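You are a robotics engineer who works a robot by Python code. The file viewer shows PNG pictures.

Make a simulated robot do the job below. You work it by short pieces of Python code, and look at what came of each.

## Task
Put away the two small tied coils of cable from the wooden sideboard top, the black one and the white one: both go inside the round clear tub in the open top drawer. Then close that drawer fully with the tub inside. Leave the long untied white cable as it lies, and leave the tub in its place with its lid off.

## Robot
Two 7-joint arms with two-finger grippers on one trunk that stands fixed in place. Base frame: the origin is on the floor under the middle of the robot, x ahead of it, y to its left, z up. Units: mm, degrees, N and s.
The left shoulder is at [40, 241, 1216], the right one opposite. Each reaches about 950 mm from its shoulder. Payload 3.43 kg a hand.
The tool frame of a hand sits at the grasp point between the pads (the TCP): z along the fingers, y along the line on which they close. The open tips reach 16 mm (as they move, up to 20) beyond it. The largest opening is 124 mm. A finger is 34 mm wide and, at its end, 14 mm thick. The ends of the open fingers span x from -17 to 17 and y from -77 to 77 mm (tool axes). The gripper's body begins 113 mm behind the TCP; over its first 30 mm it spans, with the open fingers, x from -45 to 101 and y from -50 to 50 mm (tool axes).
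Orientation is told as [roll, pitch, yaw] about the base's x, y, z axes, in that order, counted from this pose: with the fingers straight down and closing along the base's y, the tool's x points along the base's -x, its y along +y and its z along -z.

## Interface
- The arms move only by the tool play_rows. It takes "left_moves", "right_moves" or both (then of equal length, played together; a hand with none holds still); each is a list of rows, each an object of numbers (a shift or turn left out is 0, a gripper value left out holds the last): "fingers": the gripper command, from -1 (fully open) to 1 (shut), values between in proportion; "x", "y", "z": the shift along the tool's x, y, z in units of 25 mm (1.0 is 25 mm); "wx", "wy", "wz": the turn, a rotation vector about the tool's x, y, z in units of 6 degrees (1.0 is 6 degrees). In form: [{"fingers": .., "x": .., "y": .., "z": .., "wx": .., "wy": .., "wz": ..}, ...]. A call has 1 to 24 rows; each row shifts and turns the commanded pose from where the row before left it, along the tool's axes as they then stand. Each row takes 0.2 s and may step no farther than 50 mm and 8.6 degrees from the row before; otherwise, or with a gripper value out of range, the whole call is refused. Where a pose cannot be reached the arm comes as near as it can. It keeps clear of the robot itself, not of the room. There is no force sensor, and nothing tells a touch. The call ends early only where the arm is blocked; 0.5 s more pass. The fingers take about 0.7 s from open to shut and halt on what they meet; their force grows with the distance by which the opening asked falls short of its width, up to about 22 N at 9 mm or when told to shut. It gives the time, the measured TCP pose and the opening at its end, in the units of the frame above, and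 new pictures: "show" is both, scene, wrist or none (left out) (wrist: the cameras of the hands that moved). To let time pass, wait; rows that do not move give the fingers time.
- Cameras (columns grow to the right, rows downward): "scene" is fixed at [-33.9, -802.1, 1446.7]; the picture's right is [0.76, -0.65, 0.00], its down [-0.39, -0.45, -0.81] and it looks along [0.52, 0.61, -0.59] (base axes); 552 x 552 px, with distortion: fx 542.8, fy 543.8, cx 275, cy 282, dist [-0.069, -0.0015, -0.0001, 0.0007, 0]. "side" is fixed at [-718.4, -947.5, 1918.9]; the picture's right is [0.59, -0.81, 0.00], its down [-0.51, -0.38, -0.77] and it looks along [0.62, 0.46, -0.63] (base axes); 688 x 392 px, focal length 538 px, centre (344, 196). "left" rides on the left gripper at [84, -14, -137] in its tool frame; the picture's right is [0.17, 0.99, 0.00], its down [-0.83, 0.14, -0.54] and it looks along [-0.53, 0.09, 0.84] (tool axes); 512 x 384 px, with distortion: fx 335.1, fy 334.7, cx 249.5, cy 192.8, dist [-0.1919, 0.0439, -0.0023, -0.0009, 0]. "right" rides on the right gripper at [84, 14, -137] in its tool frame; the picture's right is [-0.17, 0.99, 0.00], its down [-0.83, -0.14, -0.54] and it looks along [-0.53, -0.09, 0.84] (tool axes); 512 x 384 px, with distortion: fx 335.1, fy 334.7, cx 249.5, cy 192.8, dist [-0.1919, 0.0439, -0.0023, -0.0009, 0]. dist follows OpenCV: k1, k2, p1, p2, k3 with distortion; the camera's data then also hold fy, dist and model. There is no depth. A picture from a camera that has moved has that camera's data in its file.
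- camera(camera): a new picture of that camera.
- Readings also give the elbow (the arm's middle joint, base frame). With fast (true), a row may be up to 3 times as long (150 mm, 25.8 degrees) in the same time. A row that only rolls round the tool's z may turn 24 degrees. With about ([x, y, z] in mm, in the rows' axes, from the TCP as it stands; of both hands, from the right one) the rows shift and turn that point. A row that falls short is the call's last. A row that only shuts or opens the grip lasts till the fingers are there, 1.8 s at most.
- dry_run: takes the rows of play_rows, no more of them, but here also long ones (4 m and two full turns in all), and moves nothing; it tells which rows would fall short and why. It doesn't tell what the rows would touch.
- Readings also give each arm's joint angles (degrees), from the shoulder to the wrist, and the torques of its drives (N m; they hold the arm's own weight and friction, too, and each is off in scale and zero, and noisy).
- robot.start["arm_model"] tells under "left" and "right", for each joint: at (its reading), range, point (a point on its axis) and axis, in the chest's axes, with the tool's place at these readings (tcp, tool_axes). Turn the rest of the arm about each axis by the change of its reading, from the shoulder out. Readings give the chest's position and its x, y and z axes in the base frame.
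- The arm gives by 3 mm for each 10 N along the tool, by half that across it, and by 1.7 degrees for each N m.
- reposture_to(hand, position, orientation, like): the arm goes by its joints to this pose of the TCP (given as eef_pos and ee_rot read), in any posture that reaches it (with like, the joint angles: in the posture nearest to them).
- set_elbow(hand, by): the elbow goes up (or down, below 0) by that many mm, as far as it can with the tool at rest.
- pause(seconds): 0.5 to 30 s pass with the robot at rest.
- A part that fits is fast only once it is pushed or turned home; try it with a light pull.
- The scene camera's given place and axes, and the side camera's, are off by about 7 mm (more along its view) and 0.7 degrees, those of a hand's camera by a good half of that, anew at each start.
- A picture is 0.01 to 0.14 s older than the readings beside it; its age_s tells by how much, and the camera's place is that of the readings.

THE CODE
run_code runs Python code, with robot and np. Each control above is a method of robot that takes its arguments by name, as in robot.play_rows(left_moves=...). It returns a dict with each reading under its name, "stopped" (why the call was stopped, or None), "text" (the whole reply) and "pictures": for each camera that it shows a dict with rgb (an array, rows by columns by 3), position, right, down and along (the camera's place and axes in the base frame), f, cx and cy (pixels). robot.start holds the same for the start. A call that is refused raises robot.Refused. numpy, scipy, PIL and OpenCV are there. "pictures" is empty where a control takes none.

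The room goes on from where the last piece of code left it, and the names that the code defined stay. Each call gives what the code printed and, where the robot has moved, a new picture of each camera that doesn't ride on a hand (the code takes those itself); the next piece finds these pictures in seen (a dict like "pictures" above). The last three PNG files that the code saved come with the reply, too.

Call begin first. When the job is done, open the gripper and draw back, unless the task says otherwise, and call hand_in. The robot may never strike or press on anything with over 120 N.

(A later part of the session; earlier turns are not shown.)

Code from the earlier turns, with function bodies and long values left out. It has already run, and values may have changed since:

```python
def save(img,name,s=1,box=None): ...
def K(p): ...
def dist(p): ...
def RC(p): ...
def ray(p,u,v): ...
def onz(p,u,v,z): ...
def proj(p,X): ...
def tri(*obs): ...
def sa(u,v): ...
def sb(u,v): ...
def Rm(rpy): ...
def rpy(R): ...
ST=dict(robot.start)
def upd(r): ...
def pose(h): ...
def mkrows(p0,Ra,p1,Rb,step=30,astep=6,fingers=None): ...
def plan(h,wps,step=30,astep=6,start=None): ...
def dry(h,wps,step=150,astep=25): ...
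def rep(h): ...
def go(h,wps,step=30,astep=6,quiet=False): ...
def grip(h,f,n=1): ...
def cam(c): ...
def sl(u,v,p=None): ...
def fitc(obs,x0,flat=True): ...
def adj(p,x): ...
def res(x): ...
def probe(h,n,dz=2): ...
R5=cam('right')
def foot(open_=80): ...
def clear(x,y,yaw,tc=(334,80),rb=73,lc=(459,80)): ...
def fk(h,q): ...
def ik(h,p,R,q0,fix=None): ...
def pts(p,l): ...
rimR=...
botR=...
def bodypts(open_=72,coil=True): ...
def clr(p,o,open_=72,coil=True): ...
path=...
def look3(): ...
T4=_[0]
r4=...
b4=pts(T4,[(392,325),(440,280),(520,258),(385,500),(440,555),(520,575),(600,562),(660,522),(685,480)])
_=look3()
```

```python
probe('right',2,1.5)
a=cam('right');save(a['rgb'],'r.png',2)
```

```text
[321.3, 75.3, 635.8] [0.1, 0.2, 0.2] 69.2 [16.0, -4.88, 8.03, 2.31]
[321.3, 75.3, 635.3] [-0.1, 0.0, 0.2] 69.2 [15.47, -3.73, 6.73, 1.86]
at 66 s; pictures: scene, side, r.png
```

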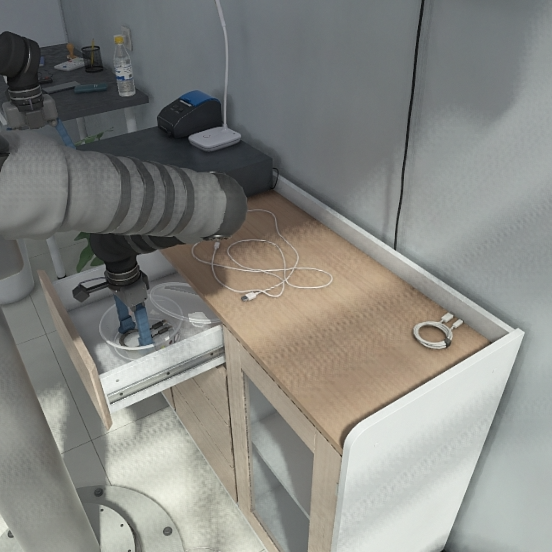

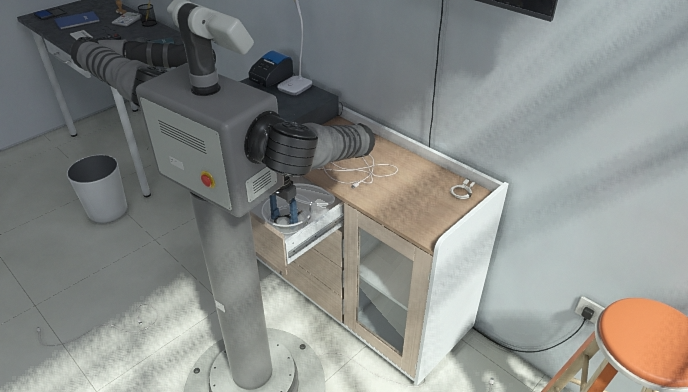

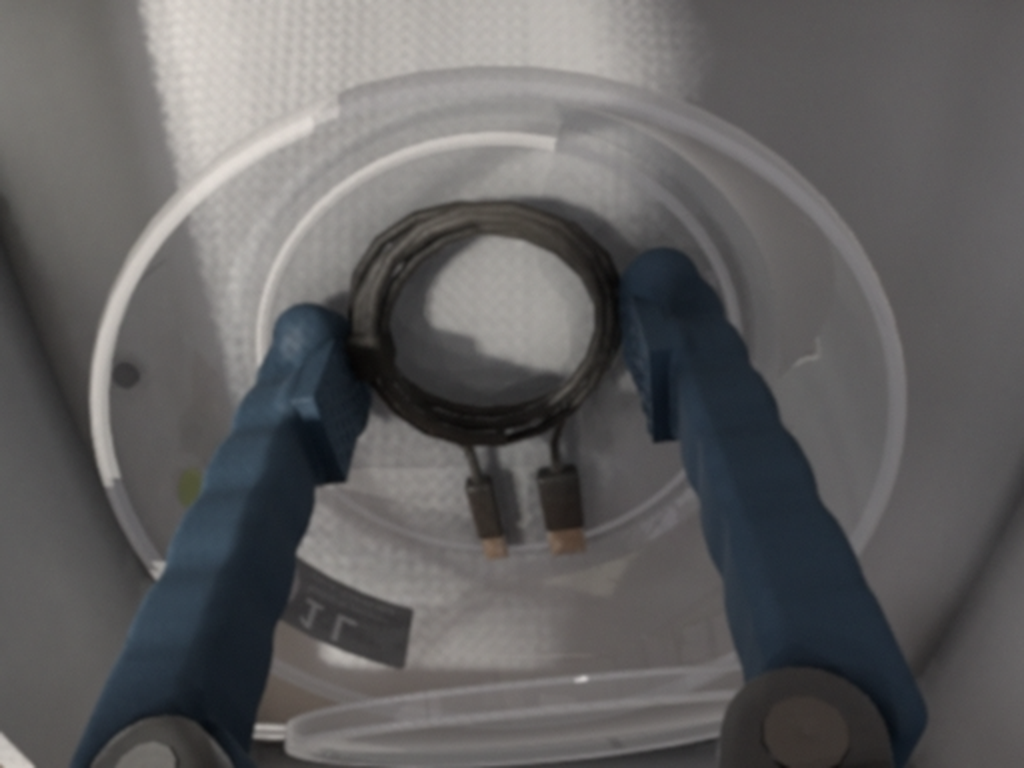

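```python
upd(robot.play_rows(right_moves=[{'z':-2.5/25}]))
upd(robot.play_rows(right_moves=[{'fingers':f} for f in(-0.1,-0.22,-0.33,-0.33,-0.33)]));rep('right')
go('right',[((321,75.5,660),(0,0,0))],step=6)
a=cam('right');save(a['rgb'],'r1.png',2)
go('right',[((321,75.5,800),(0,0,0))],step=20)
a=cam('right');save(a['rgb'],'r2.png',2)
```

```text
right t 68.0 pos [321.6, 74.9, 635.8] rot [0.1, 0.1, 0.3] w 82.5 
  q [66.0, -1.0, -121.8, 89.6, 82.8, -72.2, 124.5] elbow [367.9, -205.9, 1051.9] 
  tq [16.57, -3.88, 7.46, 2.7, 0.04, -0.09, 0.17]
right t 69.5 pos [321.6, 75.5, 658.5] rot [0.2, 0.1, -0.3] w 82.5 
  q [68.6, -0.5, -120.8, 93.3, 84.6, -74.1, 127.2] elbow [374.2, -211.0, 1068.3] 
  tq [17.1, -3.38, 8.26, 3.06, 0.09, -0.09, 0.22]
right t 71.6 pos [319.4, 77.7, 800.6] rot [-0.3, -0.2, 0.1] w 82.5 
  q [85.2, 0.9, -114.2, 109.0, 100.4, -82.1, 135.1] elbow [402.7, -219.9, 1171.9] 
  tq [18.03, -1.1, 9.26, 1.1, 0.14, -0.1, 0.05]
at 72 s; pictures: scene, side, r1.png, r2.png
```

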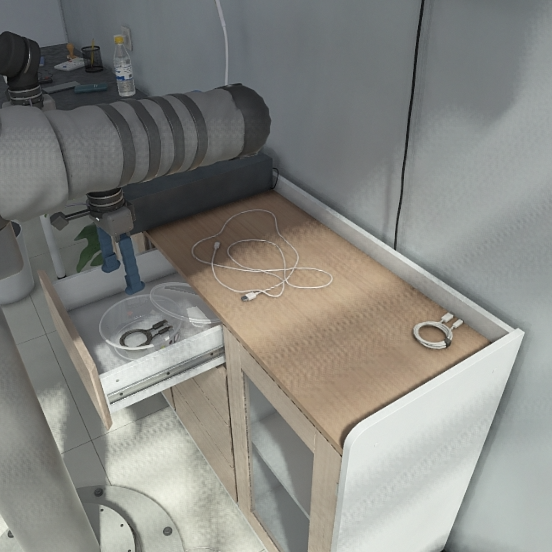

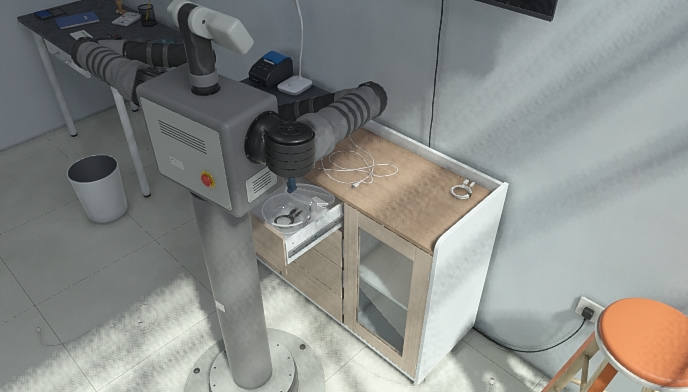

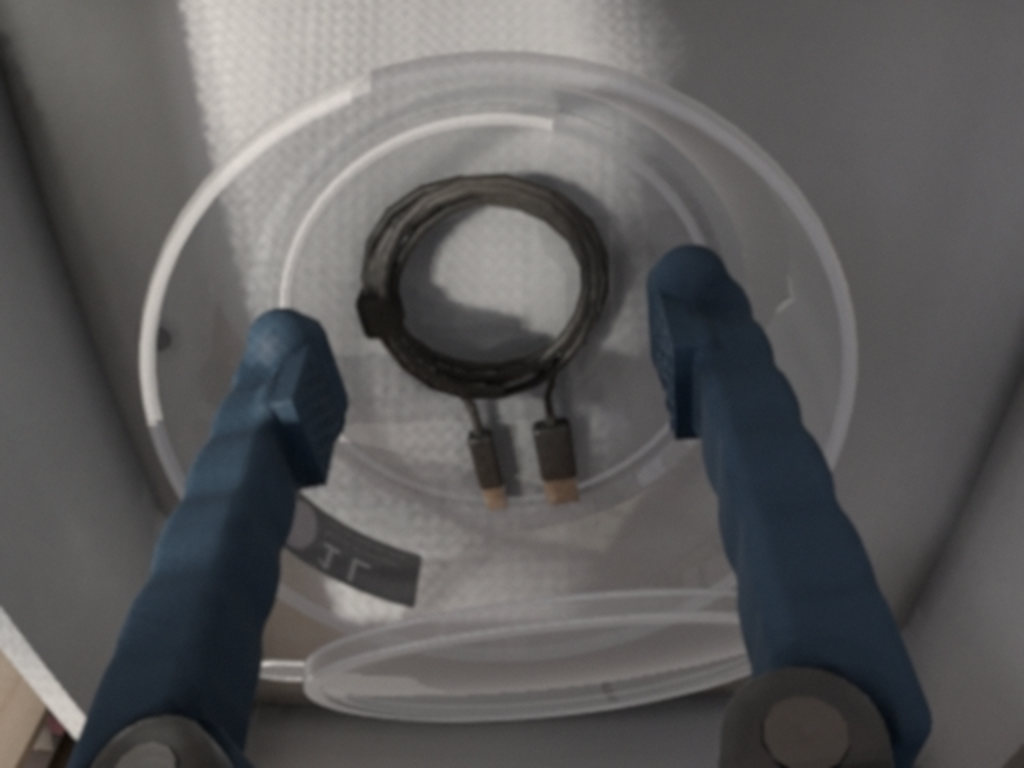

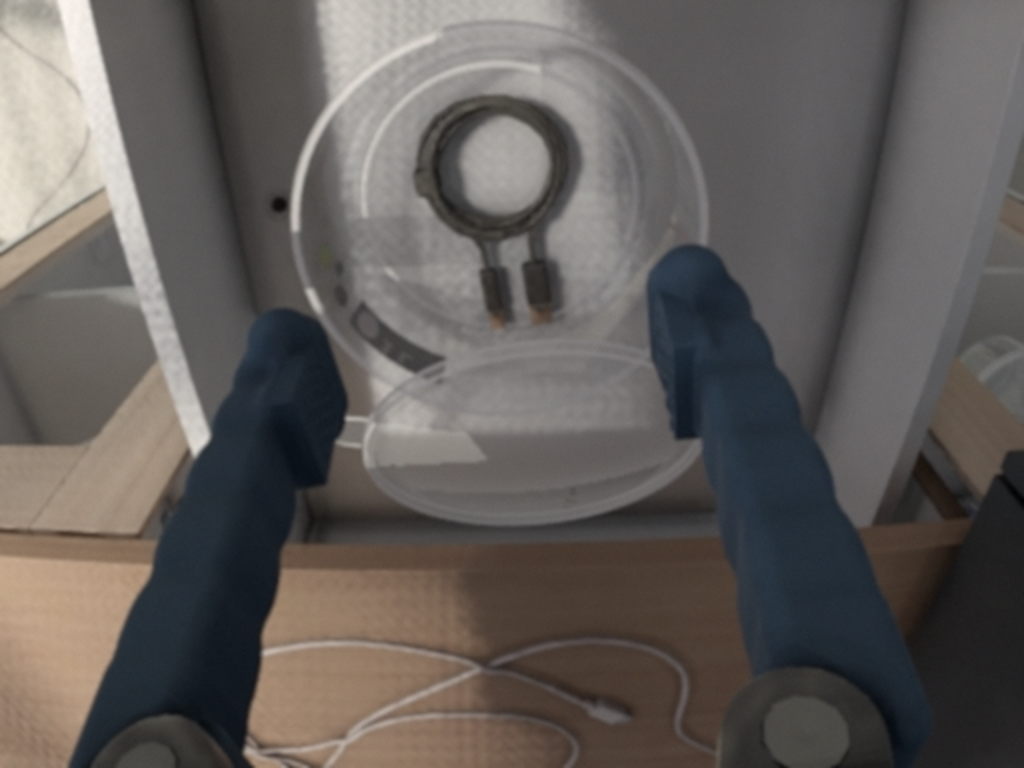

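```python
for pit in(0,-2,-4,-6,-8,-12):
    qq,e=ik('right',np.array([687,-425,770]),Rm((0,pit,-6)),np.array([71,42,-90,56,97,-67,44.]),(2,-100));print(pit,qq.round(),round(e,1),fk('right',qq)[2][3].round())
for pit in(-3,-5):
    dry('right',[((380,-60,850),(0,0,0)),((560,-330,860),(0,-5,-6)),((660,-422,850),(0,-8,-6)),((687,-425,800),(0,pit,-6)),((687,-425,768),(0,pit,-6))])
```

```text
0 [  74.   20. -100.   10.  128.  -86.   21.] 0.2 [ 379. -338. 1111.]
-2 [  75.   28. -100.   27.  122.  -81.   28.] 0.0 [ 364. -386. 1122.]
-4 [  75.   32. -100.   34.  119.  -78.   31.] 0.0 [ 356. -407. 1127.]
-6 [  75.   34. -100.   40.  116.  -74.   33.] 0.0 [ 348. -422. 1130.]
-8 [  75.   36. -100.   44.  113.  -72.   35.] 0.0 [ 341. -434. 1132.]
-12 [  75.   40. -100.   52.  107.  -66.   38.] 0.0 [ 328. -454. 1134.]
every row is in reach
every row is in reach
at 72 s; pictures: scene, side
```

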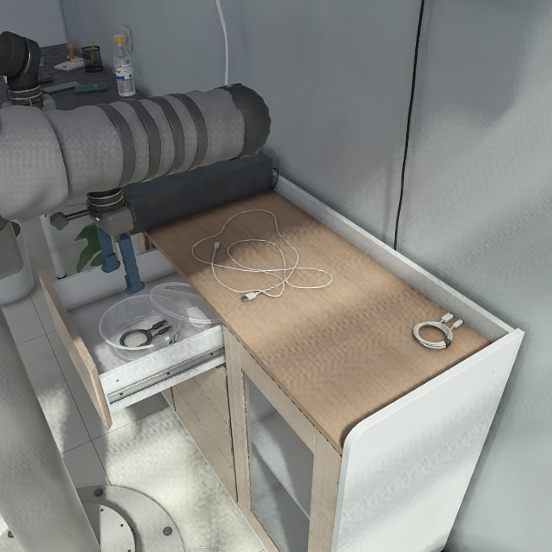

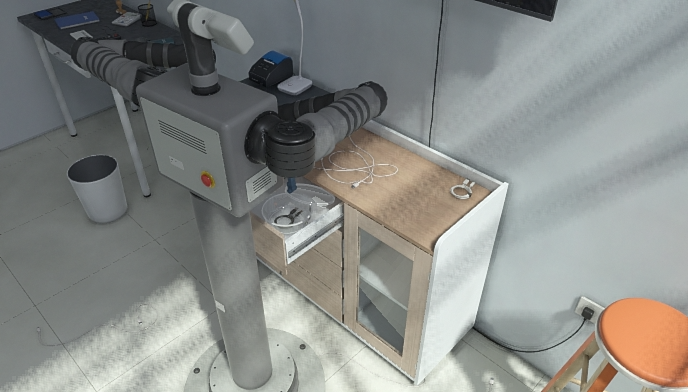

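```python
upd(robot.play_rows(right_moves=[{'z':-0.8,'fingers':-0.5}]))
go('right',[((380,-60,850),(0,0,0)),((560,-330,860),(0,-5,-6)),((660,-422,850),(0,-6,-6))],step=30)
W1=cam('right');save(W1['rgb'],'r1.png',2)
go('right',[((684,-425,805),(0,-4,-6))],step=15)
W2=cam('right');save(W2['rgb'],'r2.png',2)
```

```text
right t 77.6 pos [659.7, -422.4, 849.4] rot [0.1, -5.7, -5.9] w 93.4 
  q [84.2, 45.0, -101.6, 60.9, 115.4, -81.6, 45.7] elbow [322.1, -479.2, 1178.8] 
  tq [22.8, 0.75, 8.82, -1.27, -0.08, 0.11, 0.12]
right t 79.0 pos [684.8, -425.4, 806.1] rot [-0.3, -4.1, -6.2] w 93.4 
  q [78.5, 35.6, -99.1, 42.6, 117.2, -81.0, 36.8] elbow [346.9, -430.2, 1150.8] 
  tq [24.73, 2.0, 6.17, -1.21, -0.1, 0.13, 0.13]
at 79 s; pictures: scene, side, r1.png, r2.png
```

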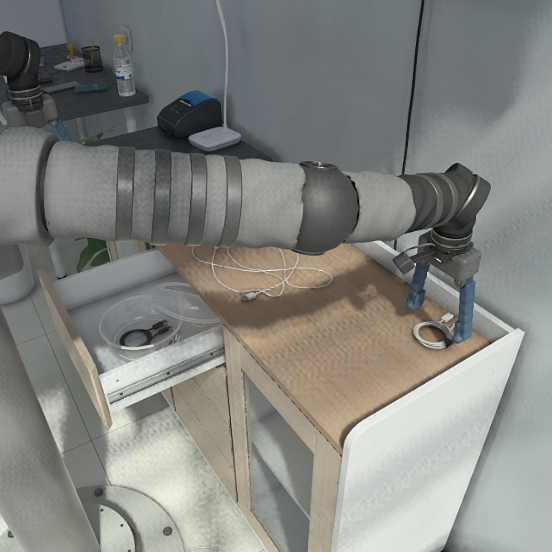

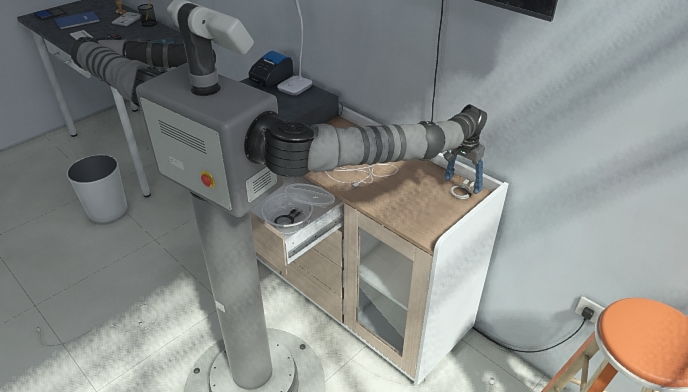

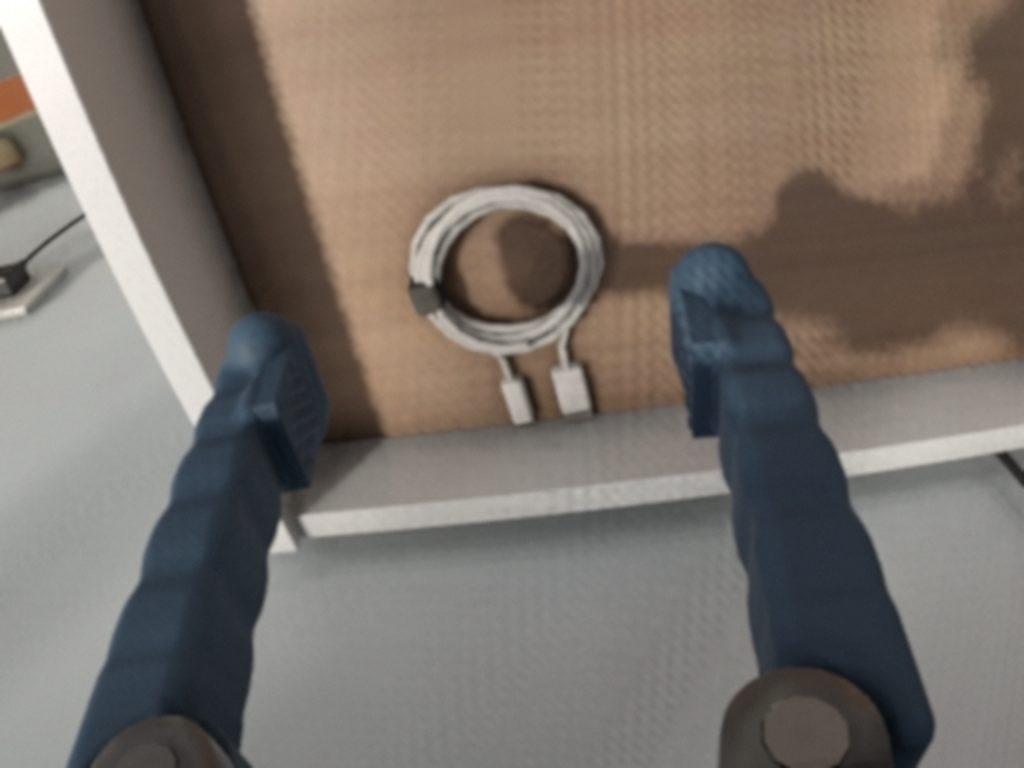

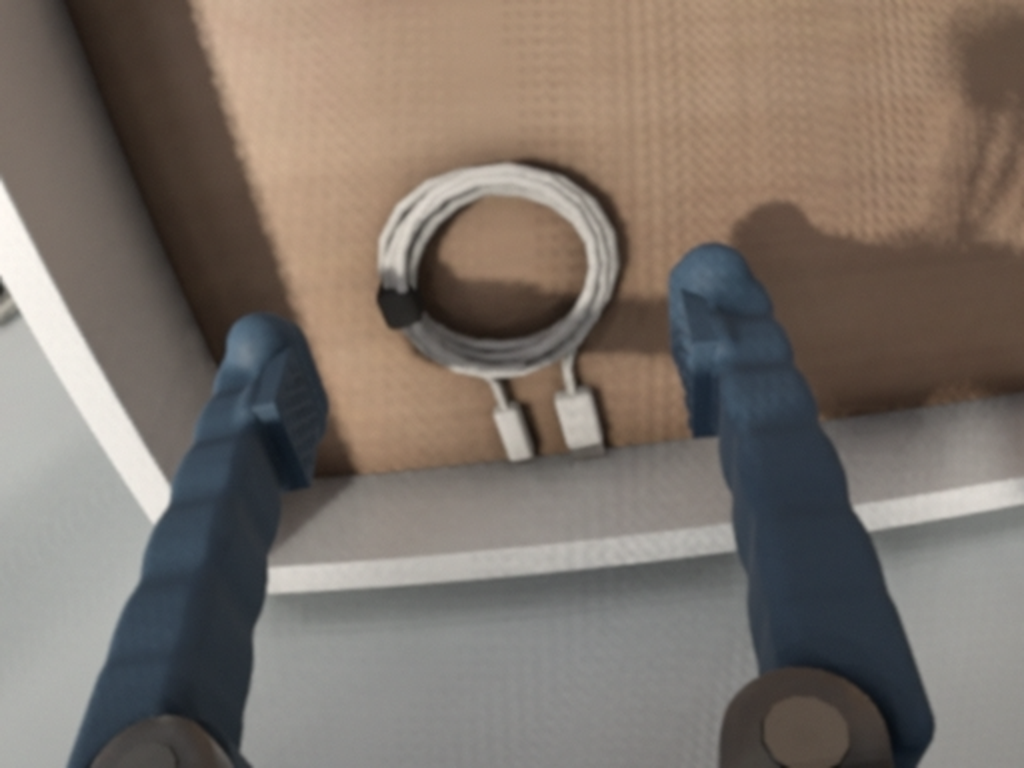

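```python
for W_,l in[(W2,[(378,270),(618,255),(505,163),(500,378),(522,461),(588,453),(574,392),(330,478),(700,440)]),(W1,[(410,268),(603,255),(510,185),(505,353),(524,424),(578,417),(568,368),(330,441),(670,406)])]:
    print([onz(*x,756 if i<7 else 750).round(1).tolist() for i,x in enumerate(pts(W_,l))])
print([onz(*x,756).round(1).tolist() for x in pts(R5,[(360,320),(640,305),(500,200),(500,446),(503,559),(576,555),(567,470)])])
save(W2['rgb'],'a.png',8,(220,170,330,260))
```

```text
[[674.1, -458.5, 756.0], [689.6, -387.8, 756.0], [653.2, -412.7, 756.0], [723.5, -434.4, 756.0], [762.6, -437.1, 756.0], [765.8, -412.7, 756.0], [736.4, -411.7, 756.0], [755.9, -513.9, 750.0], [777.7, -370.3, 750.0]]
[[676.1, -457.2, 756.0], [691.0, -386.8, 756.0], [655.2, -412.9, 756.0], [723.9, -433.7, 756.0], [763.7, -435.9, 756.0], [766.7, -412.0, 756.0], [738.8, -410.6, 756.0], [753.5, -526.7, 750.0], [778.0, -370.5, 750.0]]
[[490.9, -429.3, 756.0], [457.1, -366.8, 756.0], [447.7, -410.0, 756.0], [512.6, -380.0, 756.0], [555.1, -359.2, 756.0], [543.5, -338.2, 756.0], [512.5, -358.3, 756.0]]
at 79 s; pictures: a.png
```

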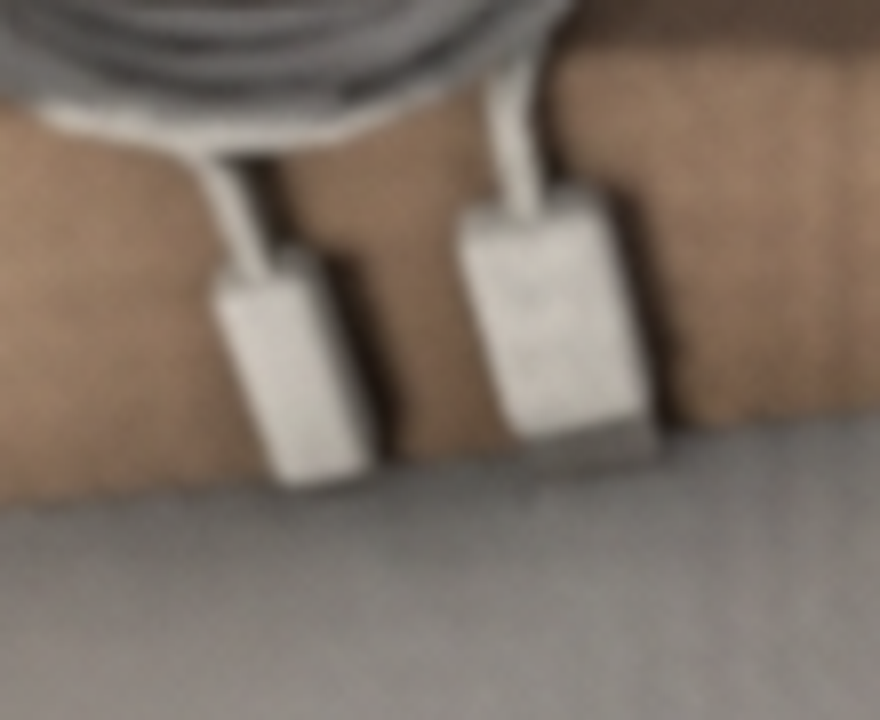

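```python
go('right',[((689,-424,777),(0,-3,-2))],step=8,astep=2)
probe('right',4,1.7)
W3=cam('right');save(W3['rgb'],'r.png',2)
```

```text
right t 80.3 pos [688.6, -424.4, 776.4] rot [0.3, -3.3, -1.8] w 93.4 
  q [74.7, 30.8, -96.4, 32.4, 118.2, -80.5, 26.2] elbow [357.3, -402.9, 1124.6] 
  tq [24.4, 1.87, 5.54, -1.6, 0.03, -0.06, 0.14]
[688.9, -423.8, 775.0] [0.3, -3.3, -1.8] 93.4 [24.63, 2.13, 5.32, -1.22]
[688.9, -423.5, 773.4] [0.3, -3.3, -1.8] 93.4 [24.58, 2.18, 5.07, -1.81]
[689.0, -423.6, 771.5] [0.3, -3.3, -1.8] 93.4 [24.27, 2.3, 5.62, -1.63]
[688.9, -423.6, 770.3] [0.3, -3.3, -1.8] 93.4 [24.79, 1.8, 5.08, -1.62]
at 83 s; pictures: scene, side, r.png
```

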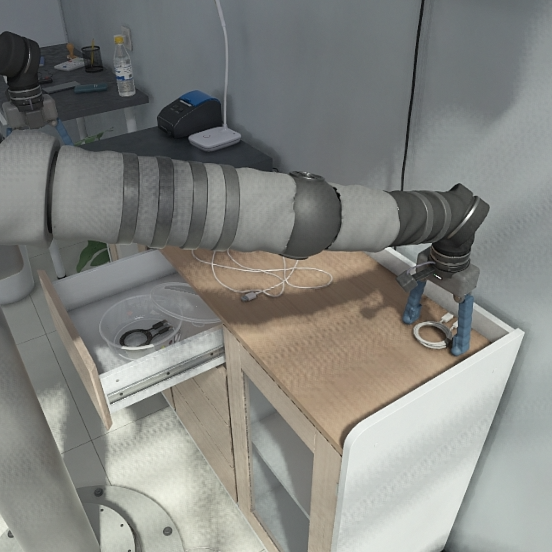

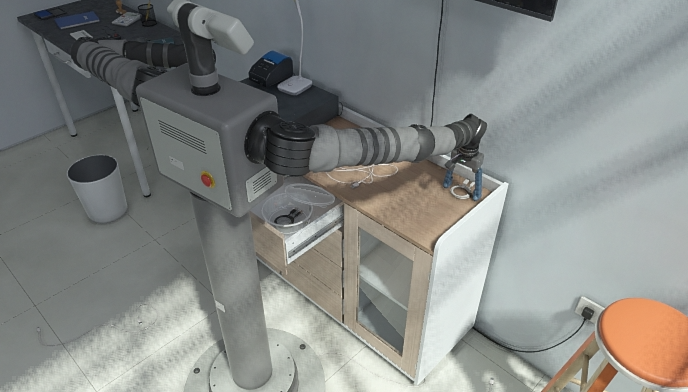

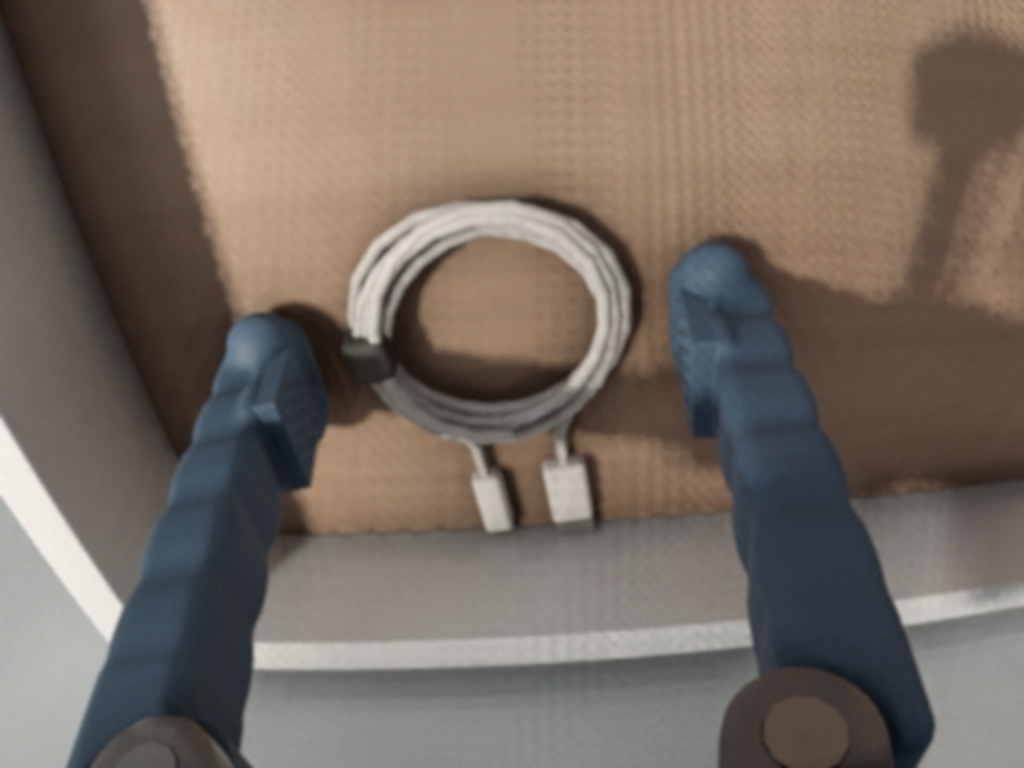

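```python
upd(robot.play_rows(right_moves=[{'fingers':f} for f in(-0.35,-0.25,-0.15,-0.05,0.05,0.15,0.15,0.15)]));rep('right')
a=cam('right')
go('right',[((674,-423,773),None)],step=4)
b=cam('right')
go('right',[((665,-422,810),None)],step=10)
d=cam('right');save(np.hstack([a['rgb'],b['rgb'],d['rgb']]),'r.png',1.2)
s_=cam('scene');save(s_['rgb'],'c.png',7,(370,270,500,380))
```

```text
right t 85.9 pos [690.0, -424.5, 769.6] rot [0.0, -3.2, -1.9] w 69.7 
  q [74.0, 29.4, -96.0, 29.9, 117.9, -80.3, 25.0] elbow [360.3, -393.1, 1120.1] 
  tq [23.28, 1.56, 4.34, -0.8, 0.3, 0.08, 0.13]
right t 87.3 pos [674.5, -423.0, 772.9] rot [0.0, -3.2, -1.7] w 69.7 
  q [76.2, 35.1, -101.1, 41.7, 118.2, -77.6, 30.3] elbow [346.2, -427.1, 1134.5] 
  tq [24.67, 2.93, 6.16, -1.66, 0.04, -0.03, 0.07]
right t 88.7 pos [664.3, -420.7, 808.9] rot [0.3, -2.9, -1.8] w 69.7 
  q [80.1, 40.0, -101.3, 51.4, 117.9, -81.1, 36.4] elbow [333.1, -452.4, 1158.0] 
  tq [24.11, 2.22, 6.91, -1.17, -0.02, -0.01, 0.2]
at 89 s; pictures: scene, side, r.png, c.png
```

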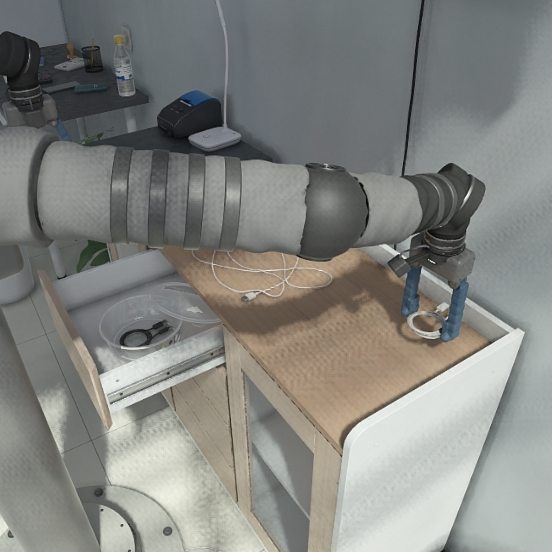

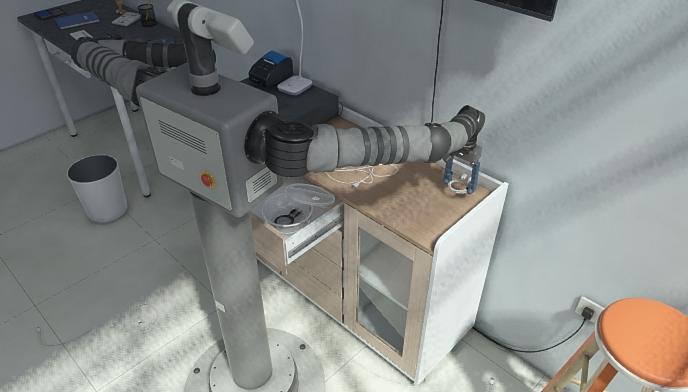

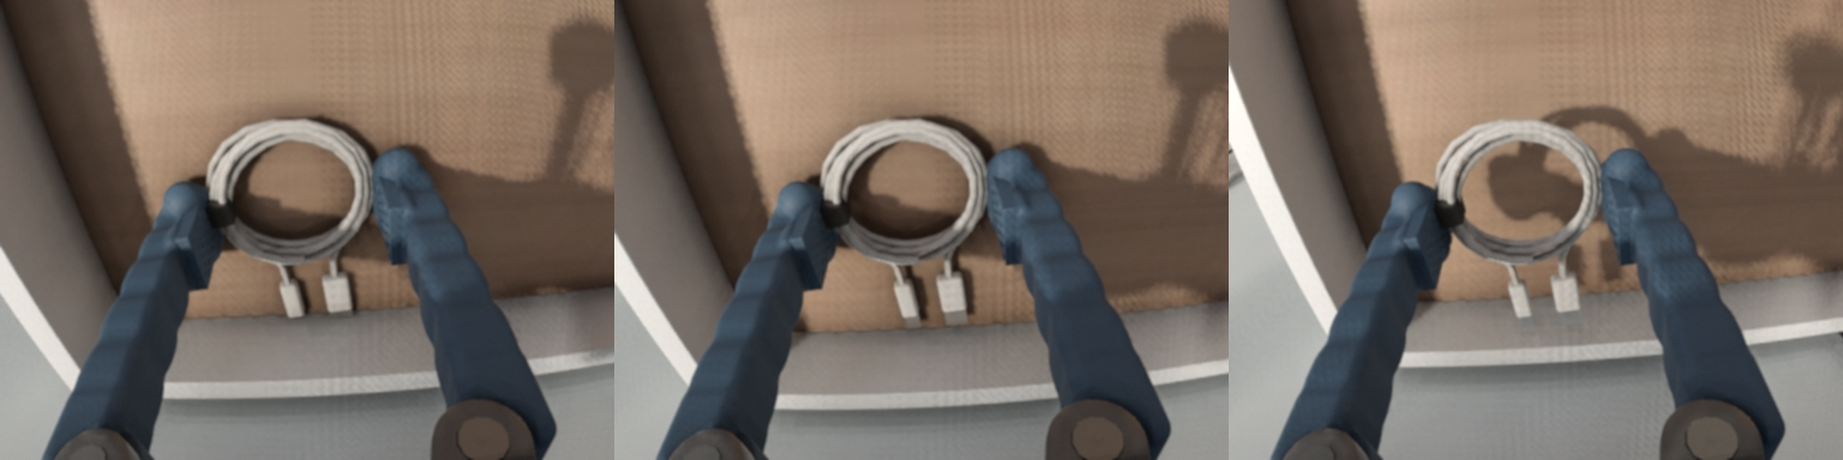

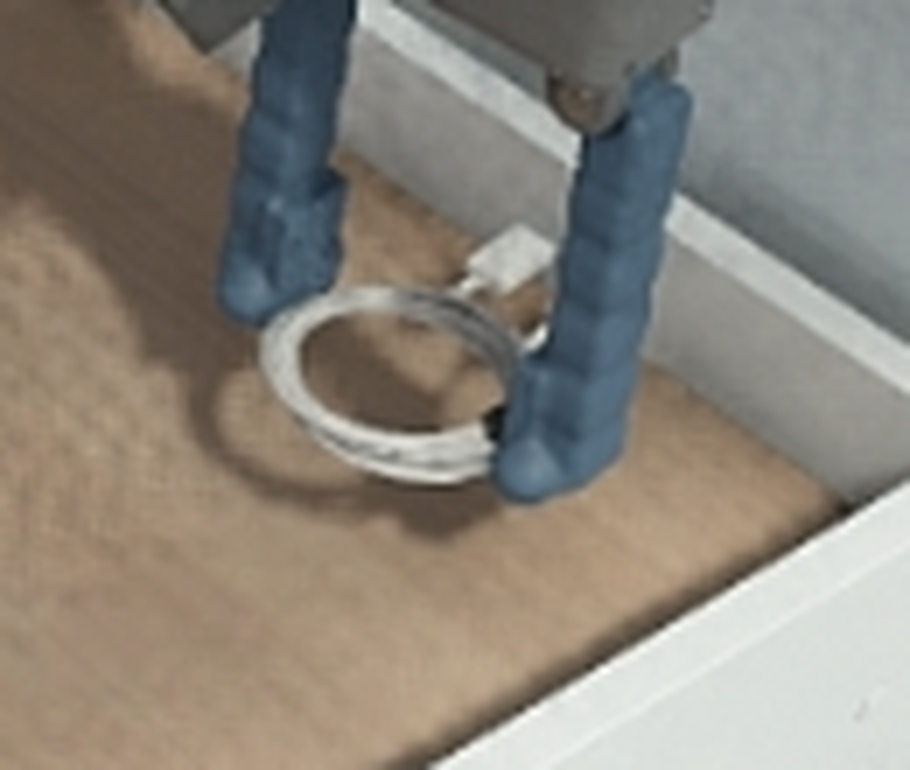

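```python
go('right',[((600,-380,850),(0,-3,0)),((480,-250,850),(0,-3,0)),((380,-60,840),(0,-3,0)),((315,70,800),(0,0,0))],step=22)
a=cam('right');save(a['rgb'],'r1.png',1)
print(ST['right_grip_width'])
if ST['right_grip_width']>60:
    go('right',[((290,75.5,755),(0,15,0)),((290,75.5,714),(0,15,0))],step=12,astep=4)
    _=look3()
```

```text
right t 96.2 pos [316.5, 69.9, 798.4] rot [-0.1, -0.4, -0.1] w 69.7 
  q [83.5, 2.5, -113.2, 110.6, 98.8, -84.1, 136.5] elbow [403.5, -228.3, 1161.2] 
  tq [16.98, -0.59, 9.76, 1.83, -0.03, -0.01, 0.14]
69.7
right t 98.7 pos [289.6, 75.9, 714.8] rot [0.3, 15.2, 0.0] w 69.7 
  q [70.5, 3.1, -113.2, 95.3, 105.6, -79.0, 116.8] elbow [379.5, -235.2, 1080.7] 
  tq [17.14, -2.11, 8.46, 2.61, 0.21, 0.18, 0.16]
at 99 s; pictures: scene, side, r.png, l.png, c.png
```

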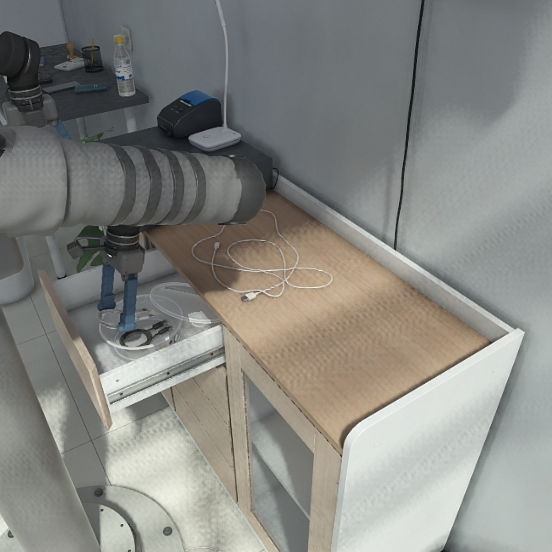

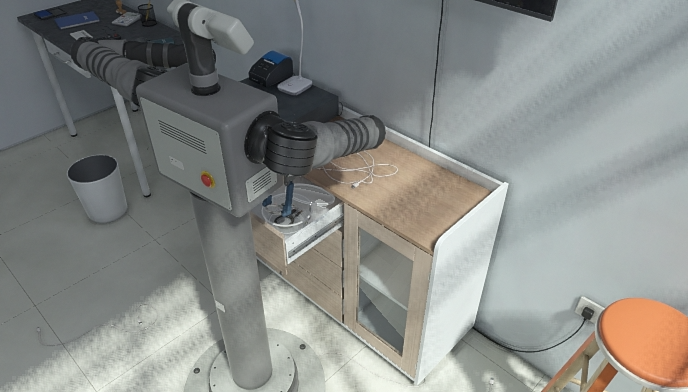

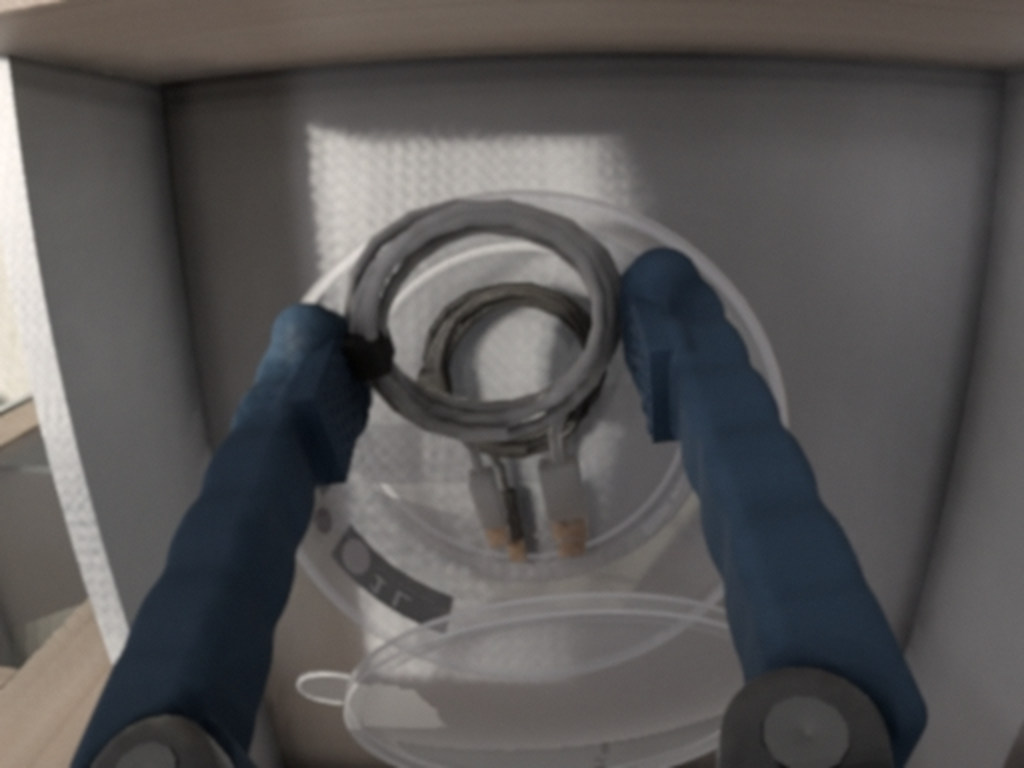

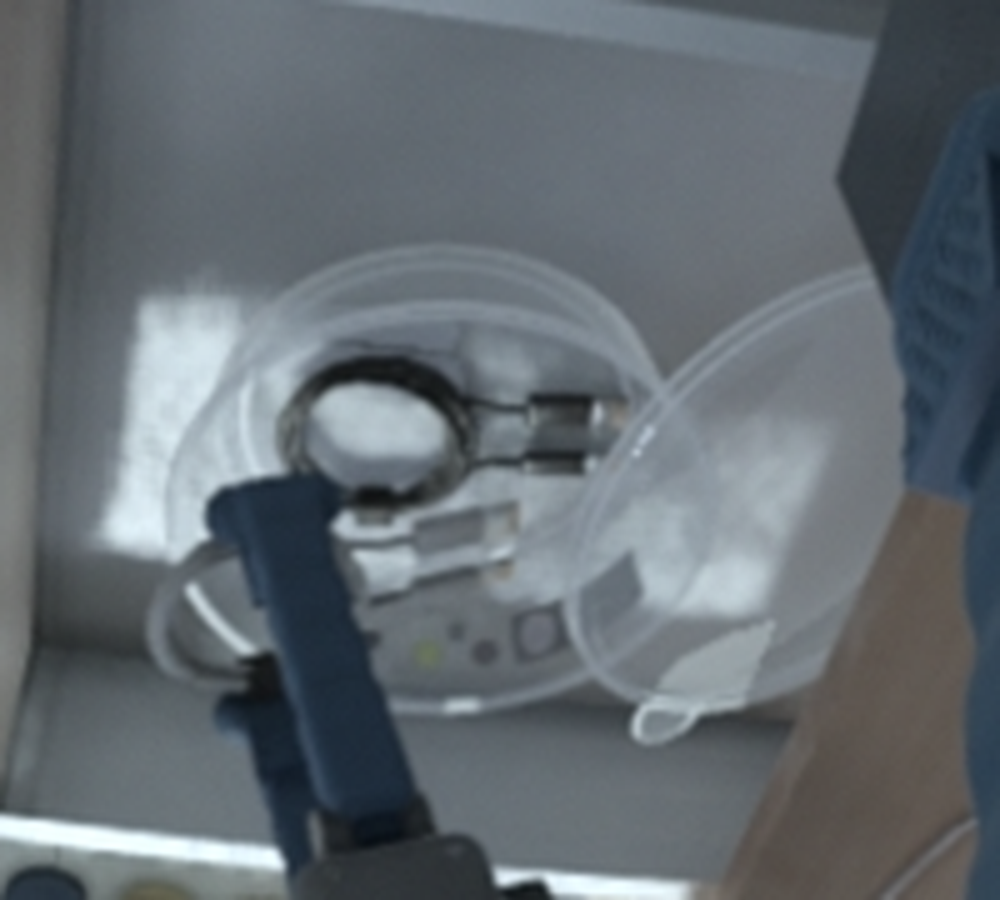

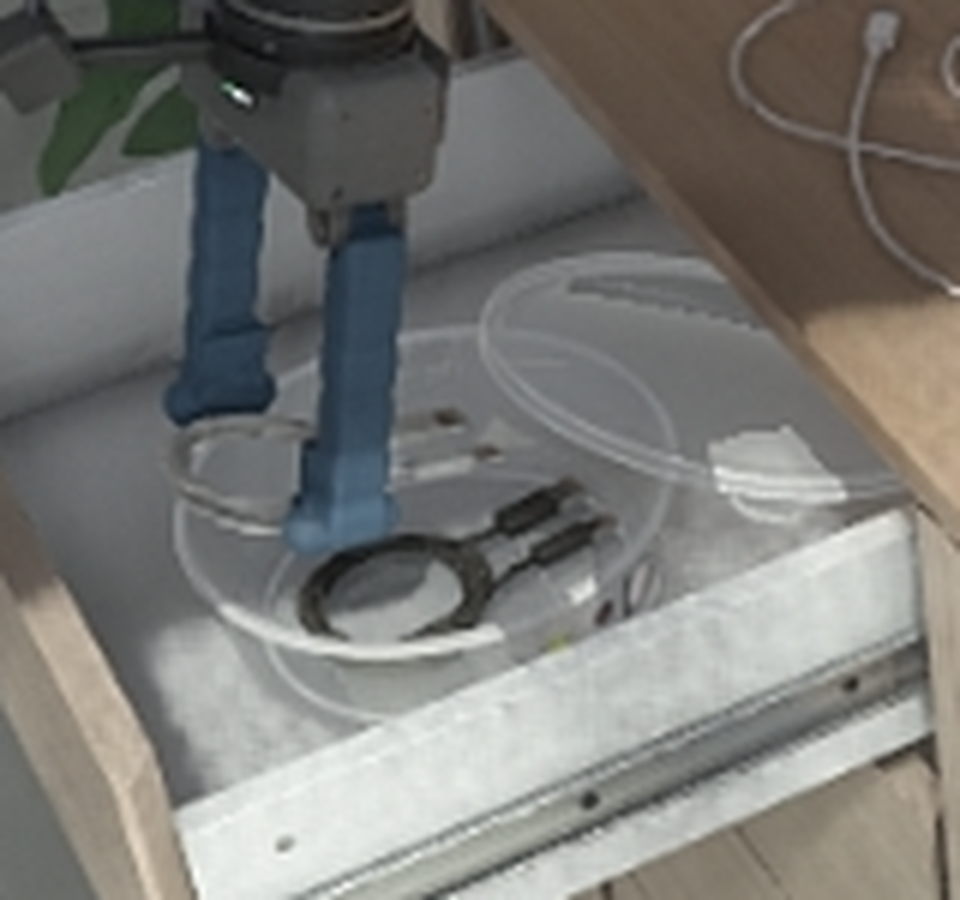

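```python
go('right',[((314,75.5,690),(0,14,0)),((323,75.5,672),(0,7,0)),((322,75.5,656),(0,-2,0))],step=6,astep=2.5)
probe('right',4,1.5)
_=look3()
```

```text
right t 102.1 pos [322.4, 76.2, 655.3] rot [-0.3, -2.0, -0.1] w 69.7 
  q [67.0, -0.3, -120.0, 93.5, 82.0, -77.1, 129.3] elbow [370.6, -209.8, 1057.7] 
  tq [16.81, -3.41, 8.4, 2.94, -0.01, -0.09, 0.17]
[322.7, 75.0, 653.3] [-0.3, -2.0, -0.1] 69.7 [16.79, -4.22, 8.13, 3.48]
[322.1, 74.9, 653.7] [-0.4, -1.9, -0.2] 69.7 [16.06, -4.27, 7.95, 2.69]
[322.5, 74.0, 651.6] [-0.4, -1.9, -0.2] 69.7 [16.02, -4.15, 8.19, 2.52]
[321.7, 74.9, 650.2] [-0.5, -2.1, -0.1] 69.7 [16.39, -3.28, 8.1, 2.25]
at 104 s; pictures: scene, side, r.png, l.png, c.png
```

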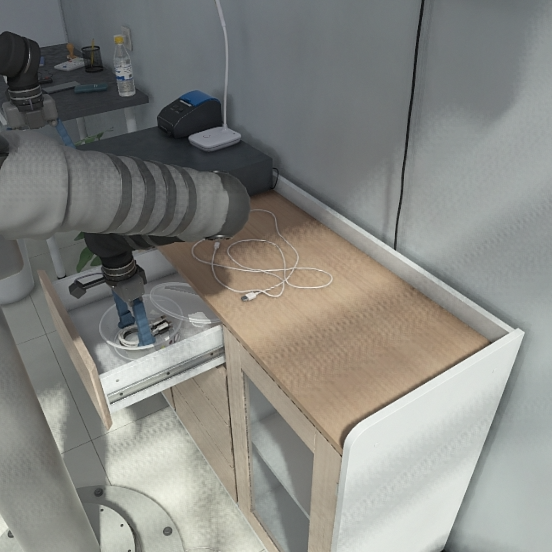

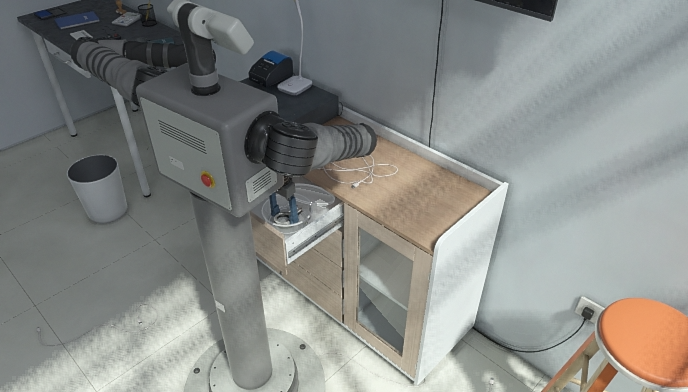

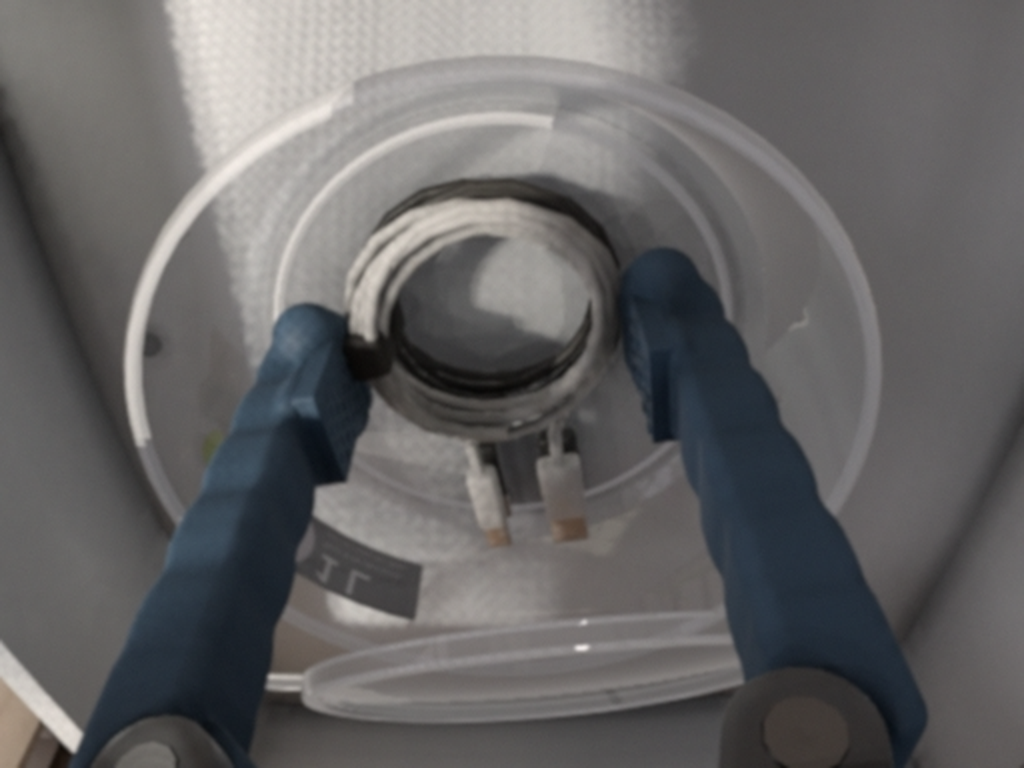

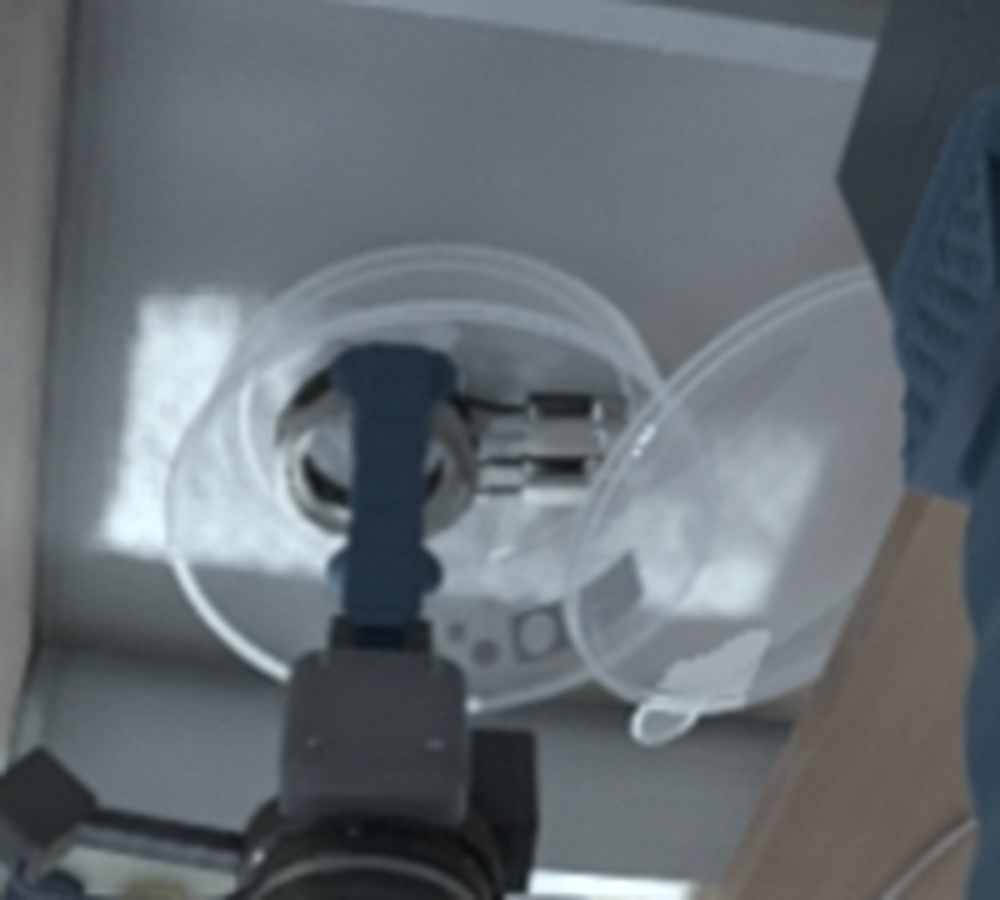

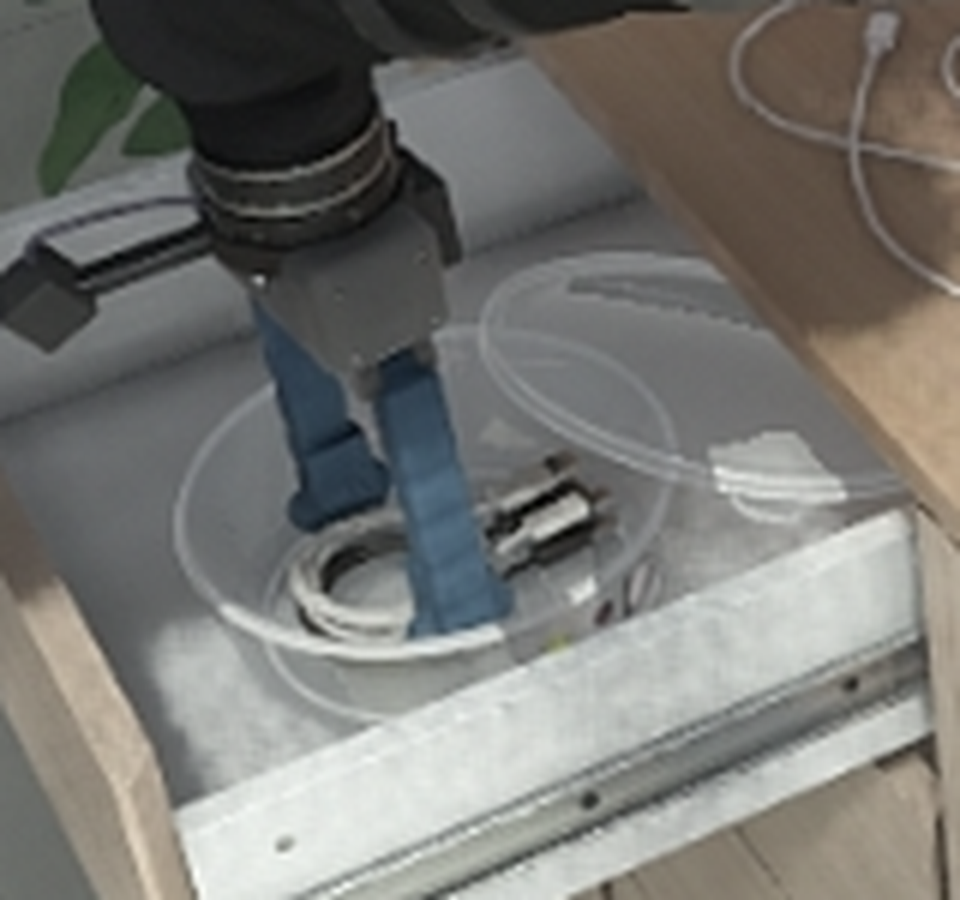

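```python
probe('right',2,1.5)
upd(robot.play_rows(right_moves=[{'fingers':f} for f in(-0.1,-0.22,-0.33,-0.33,-0.33)]));rep('right')
go('right',[((321,75.5,675),(0,0,0))],step=6)
a=cam('right');save(a['rgb'],'r1.png',2)
go('right',[((321,75.5,790),(0,0,0))],step=20)
_=look3()
```

```text
[322.7, 74.0, 648.8] [-0.4, -2.2, -0.1] 69.7 [15.73, -3.29, 7.06, 2.83]
[322.8, 74.1, 648.7] [-0.4, -2.2, -0.1] 69.7 [14.88, -3.45, 6.46, 1.87]
right t 107.2 pos [323.5, 74.5, 647.2] rot [-0.6, -2.0, -0.2] w 82.5 
  q [65.9, -0.6, -120.3, 92.0, 81.4, -76.6, 128.5] elbow [369.1, -208.1, 1052.4] 
  tq [15.79, -3.55, 7.69, 2.83, 0.0, -0.05, 0.07]
right t 108.6 pos [320.4, 75.8, 674.0] rot [0.0, 0.0, 0.0] w 82.5 
  q [68.6, 0.6, -118.5, 95.5, 85.3, -77.6, 128.2] elbow [375.6, -217.7, 1068.4] 
  tq [17.53, -3.12, 8.48, 2.44, 0.13, -0.09, 0.13]
right t 110.4 pos [321.0, 74.0, 790.2] rot [0.1, 0.0, 0.0] w 82.5 
  q [82.1, 2.4, -113.2, 108.8, 98.3, -83.9, 135.0] elbow [398.3, -230.2, 1155.2] 
  tq [18.6, -2.15, 8.93, 1.03, 0.11, -0.11, 0.03]
at 110 s; pictures: scene, side, r.png, l.png, c.png
```

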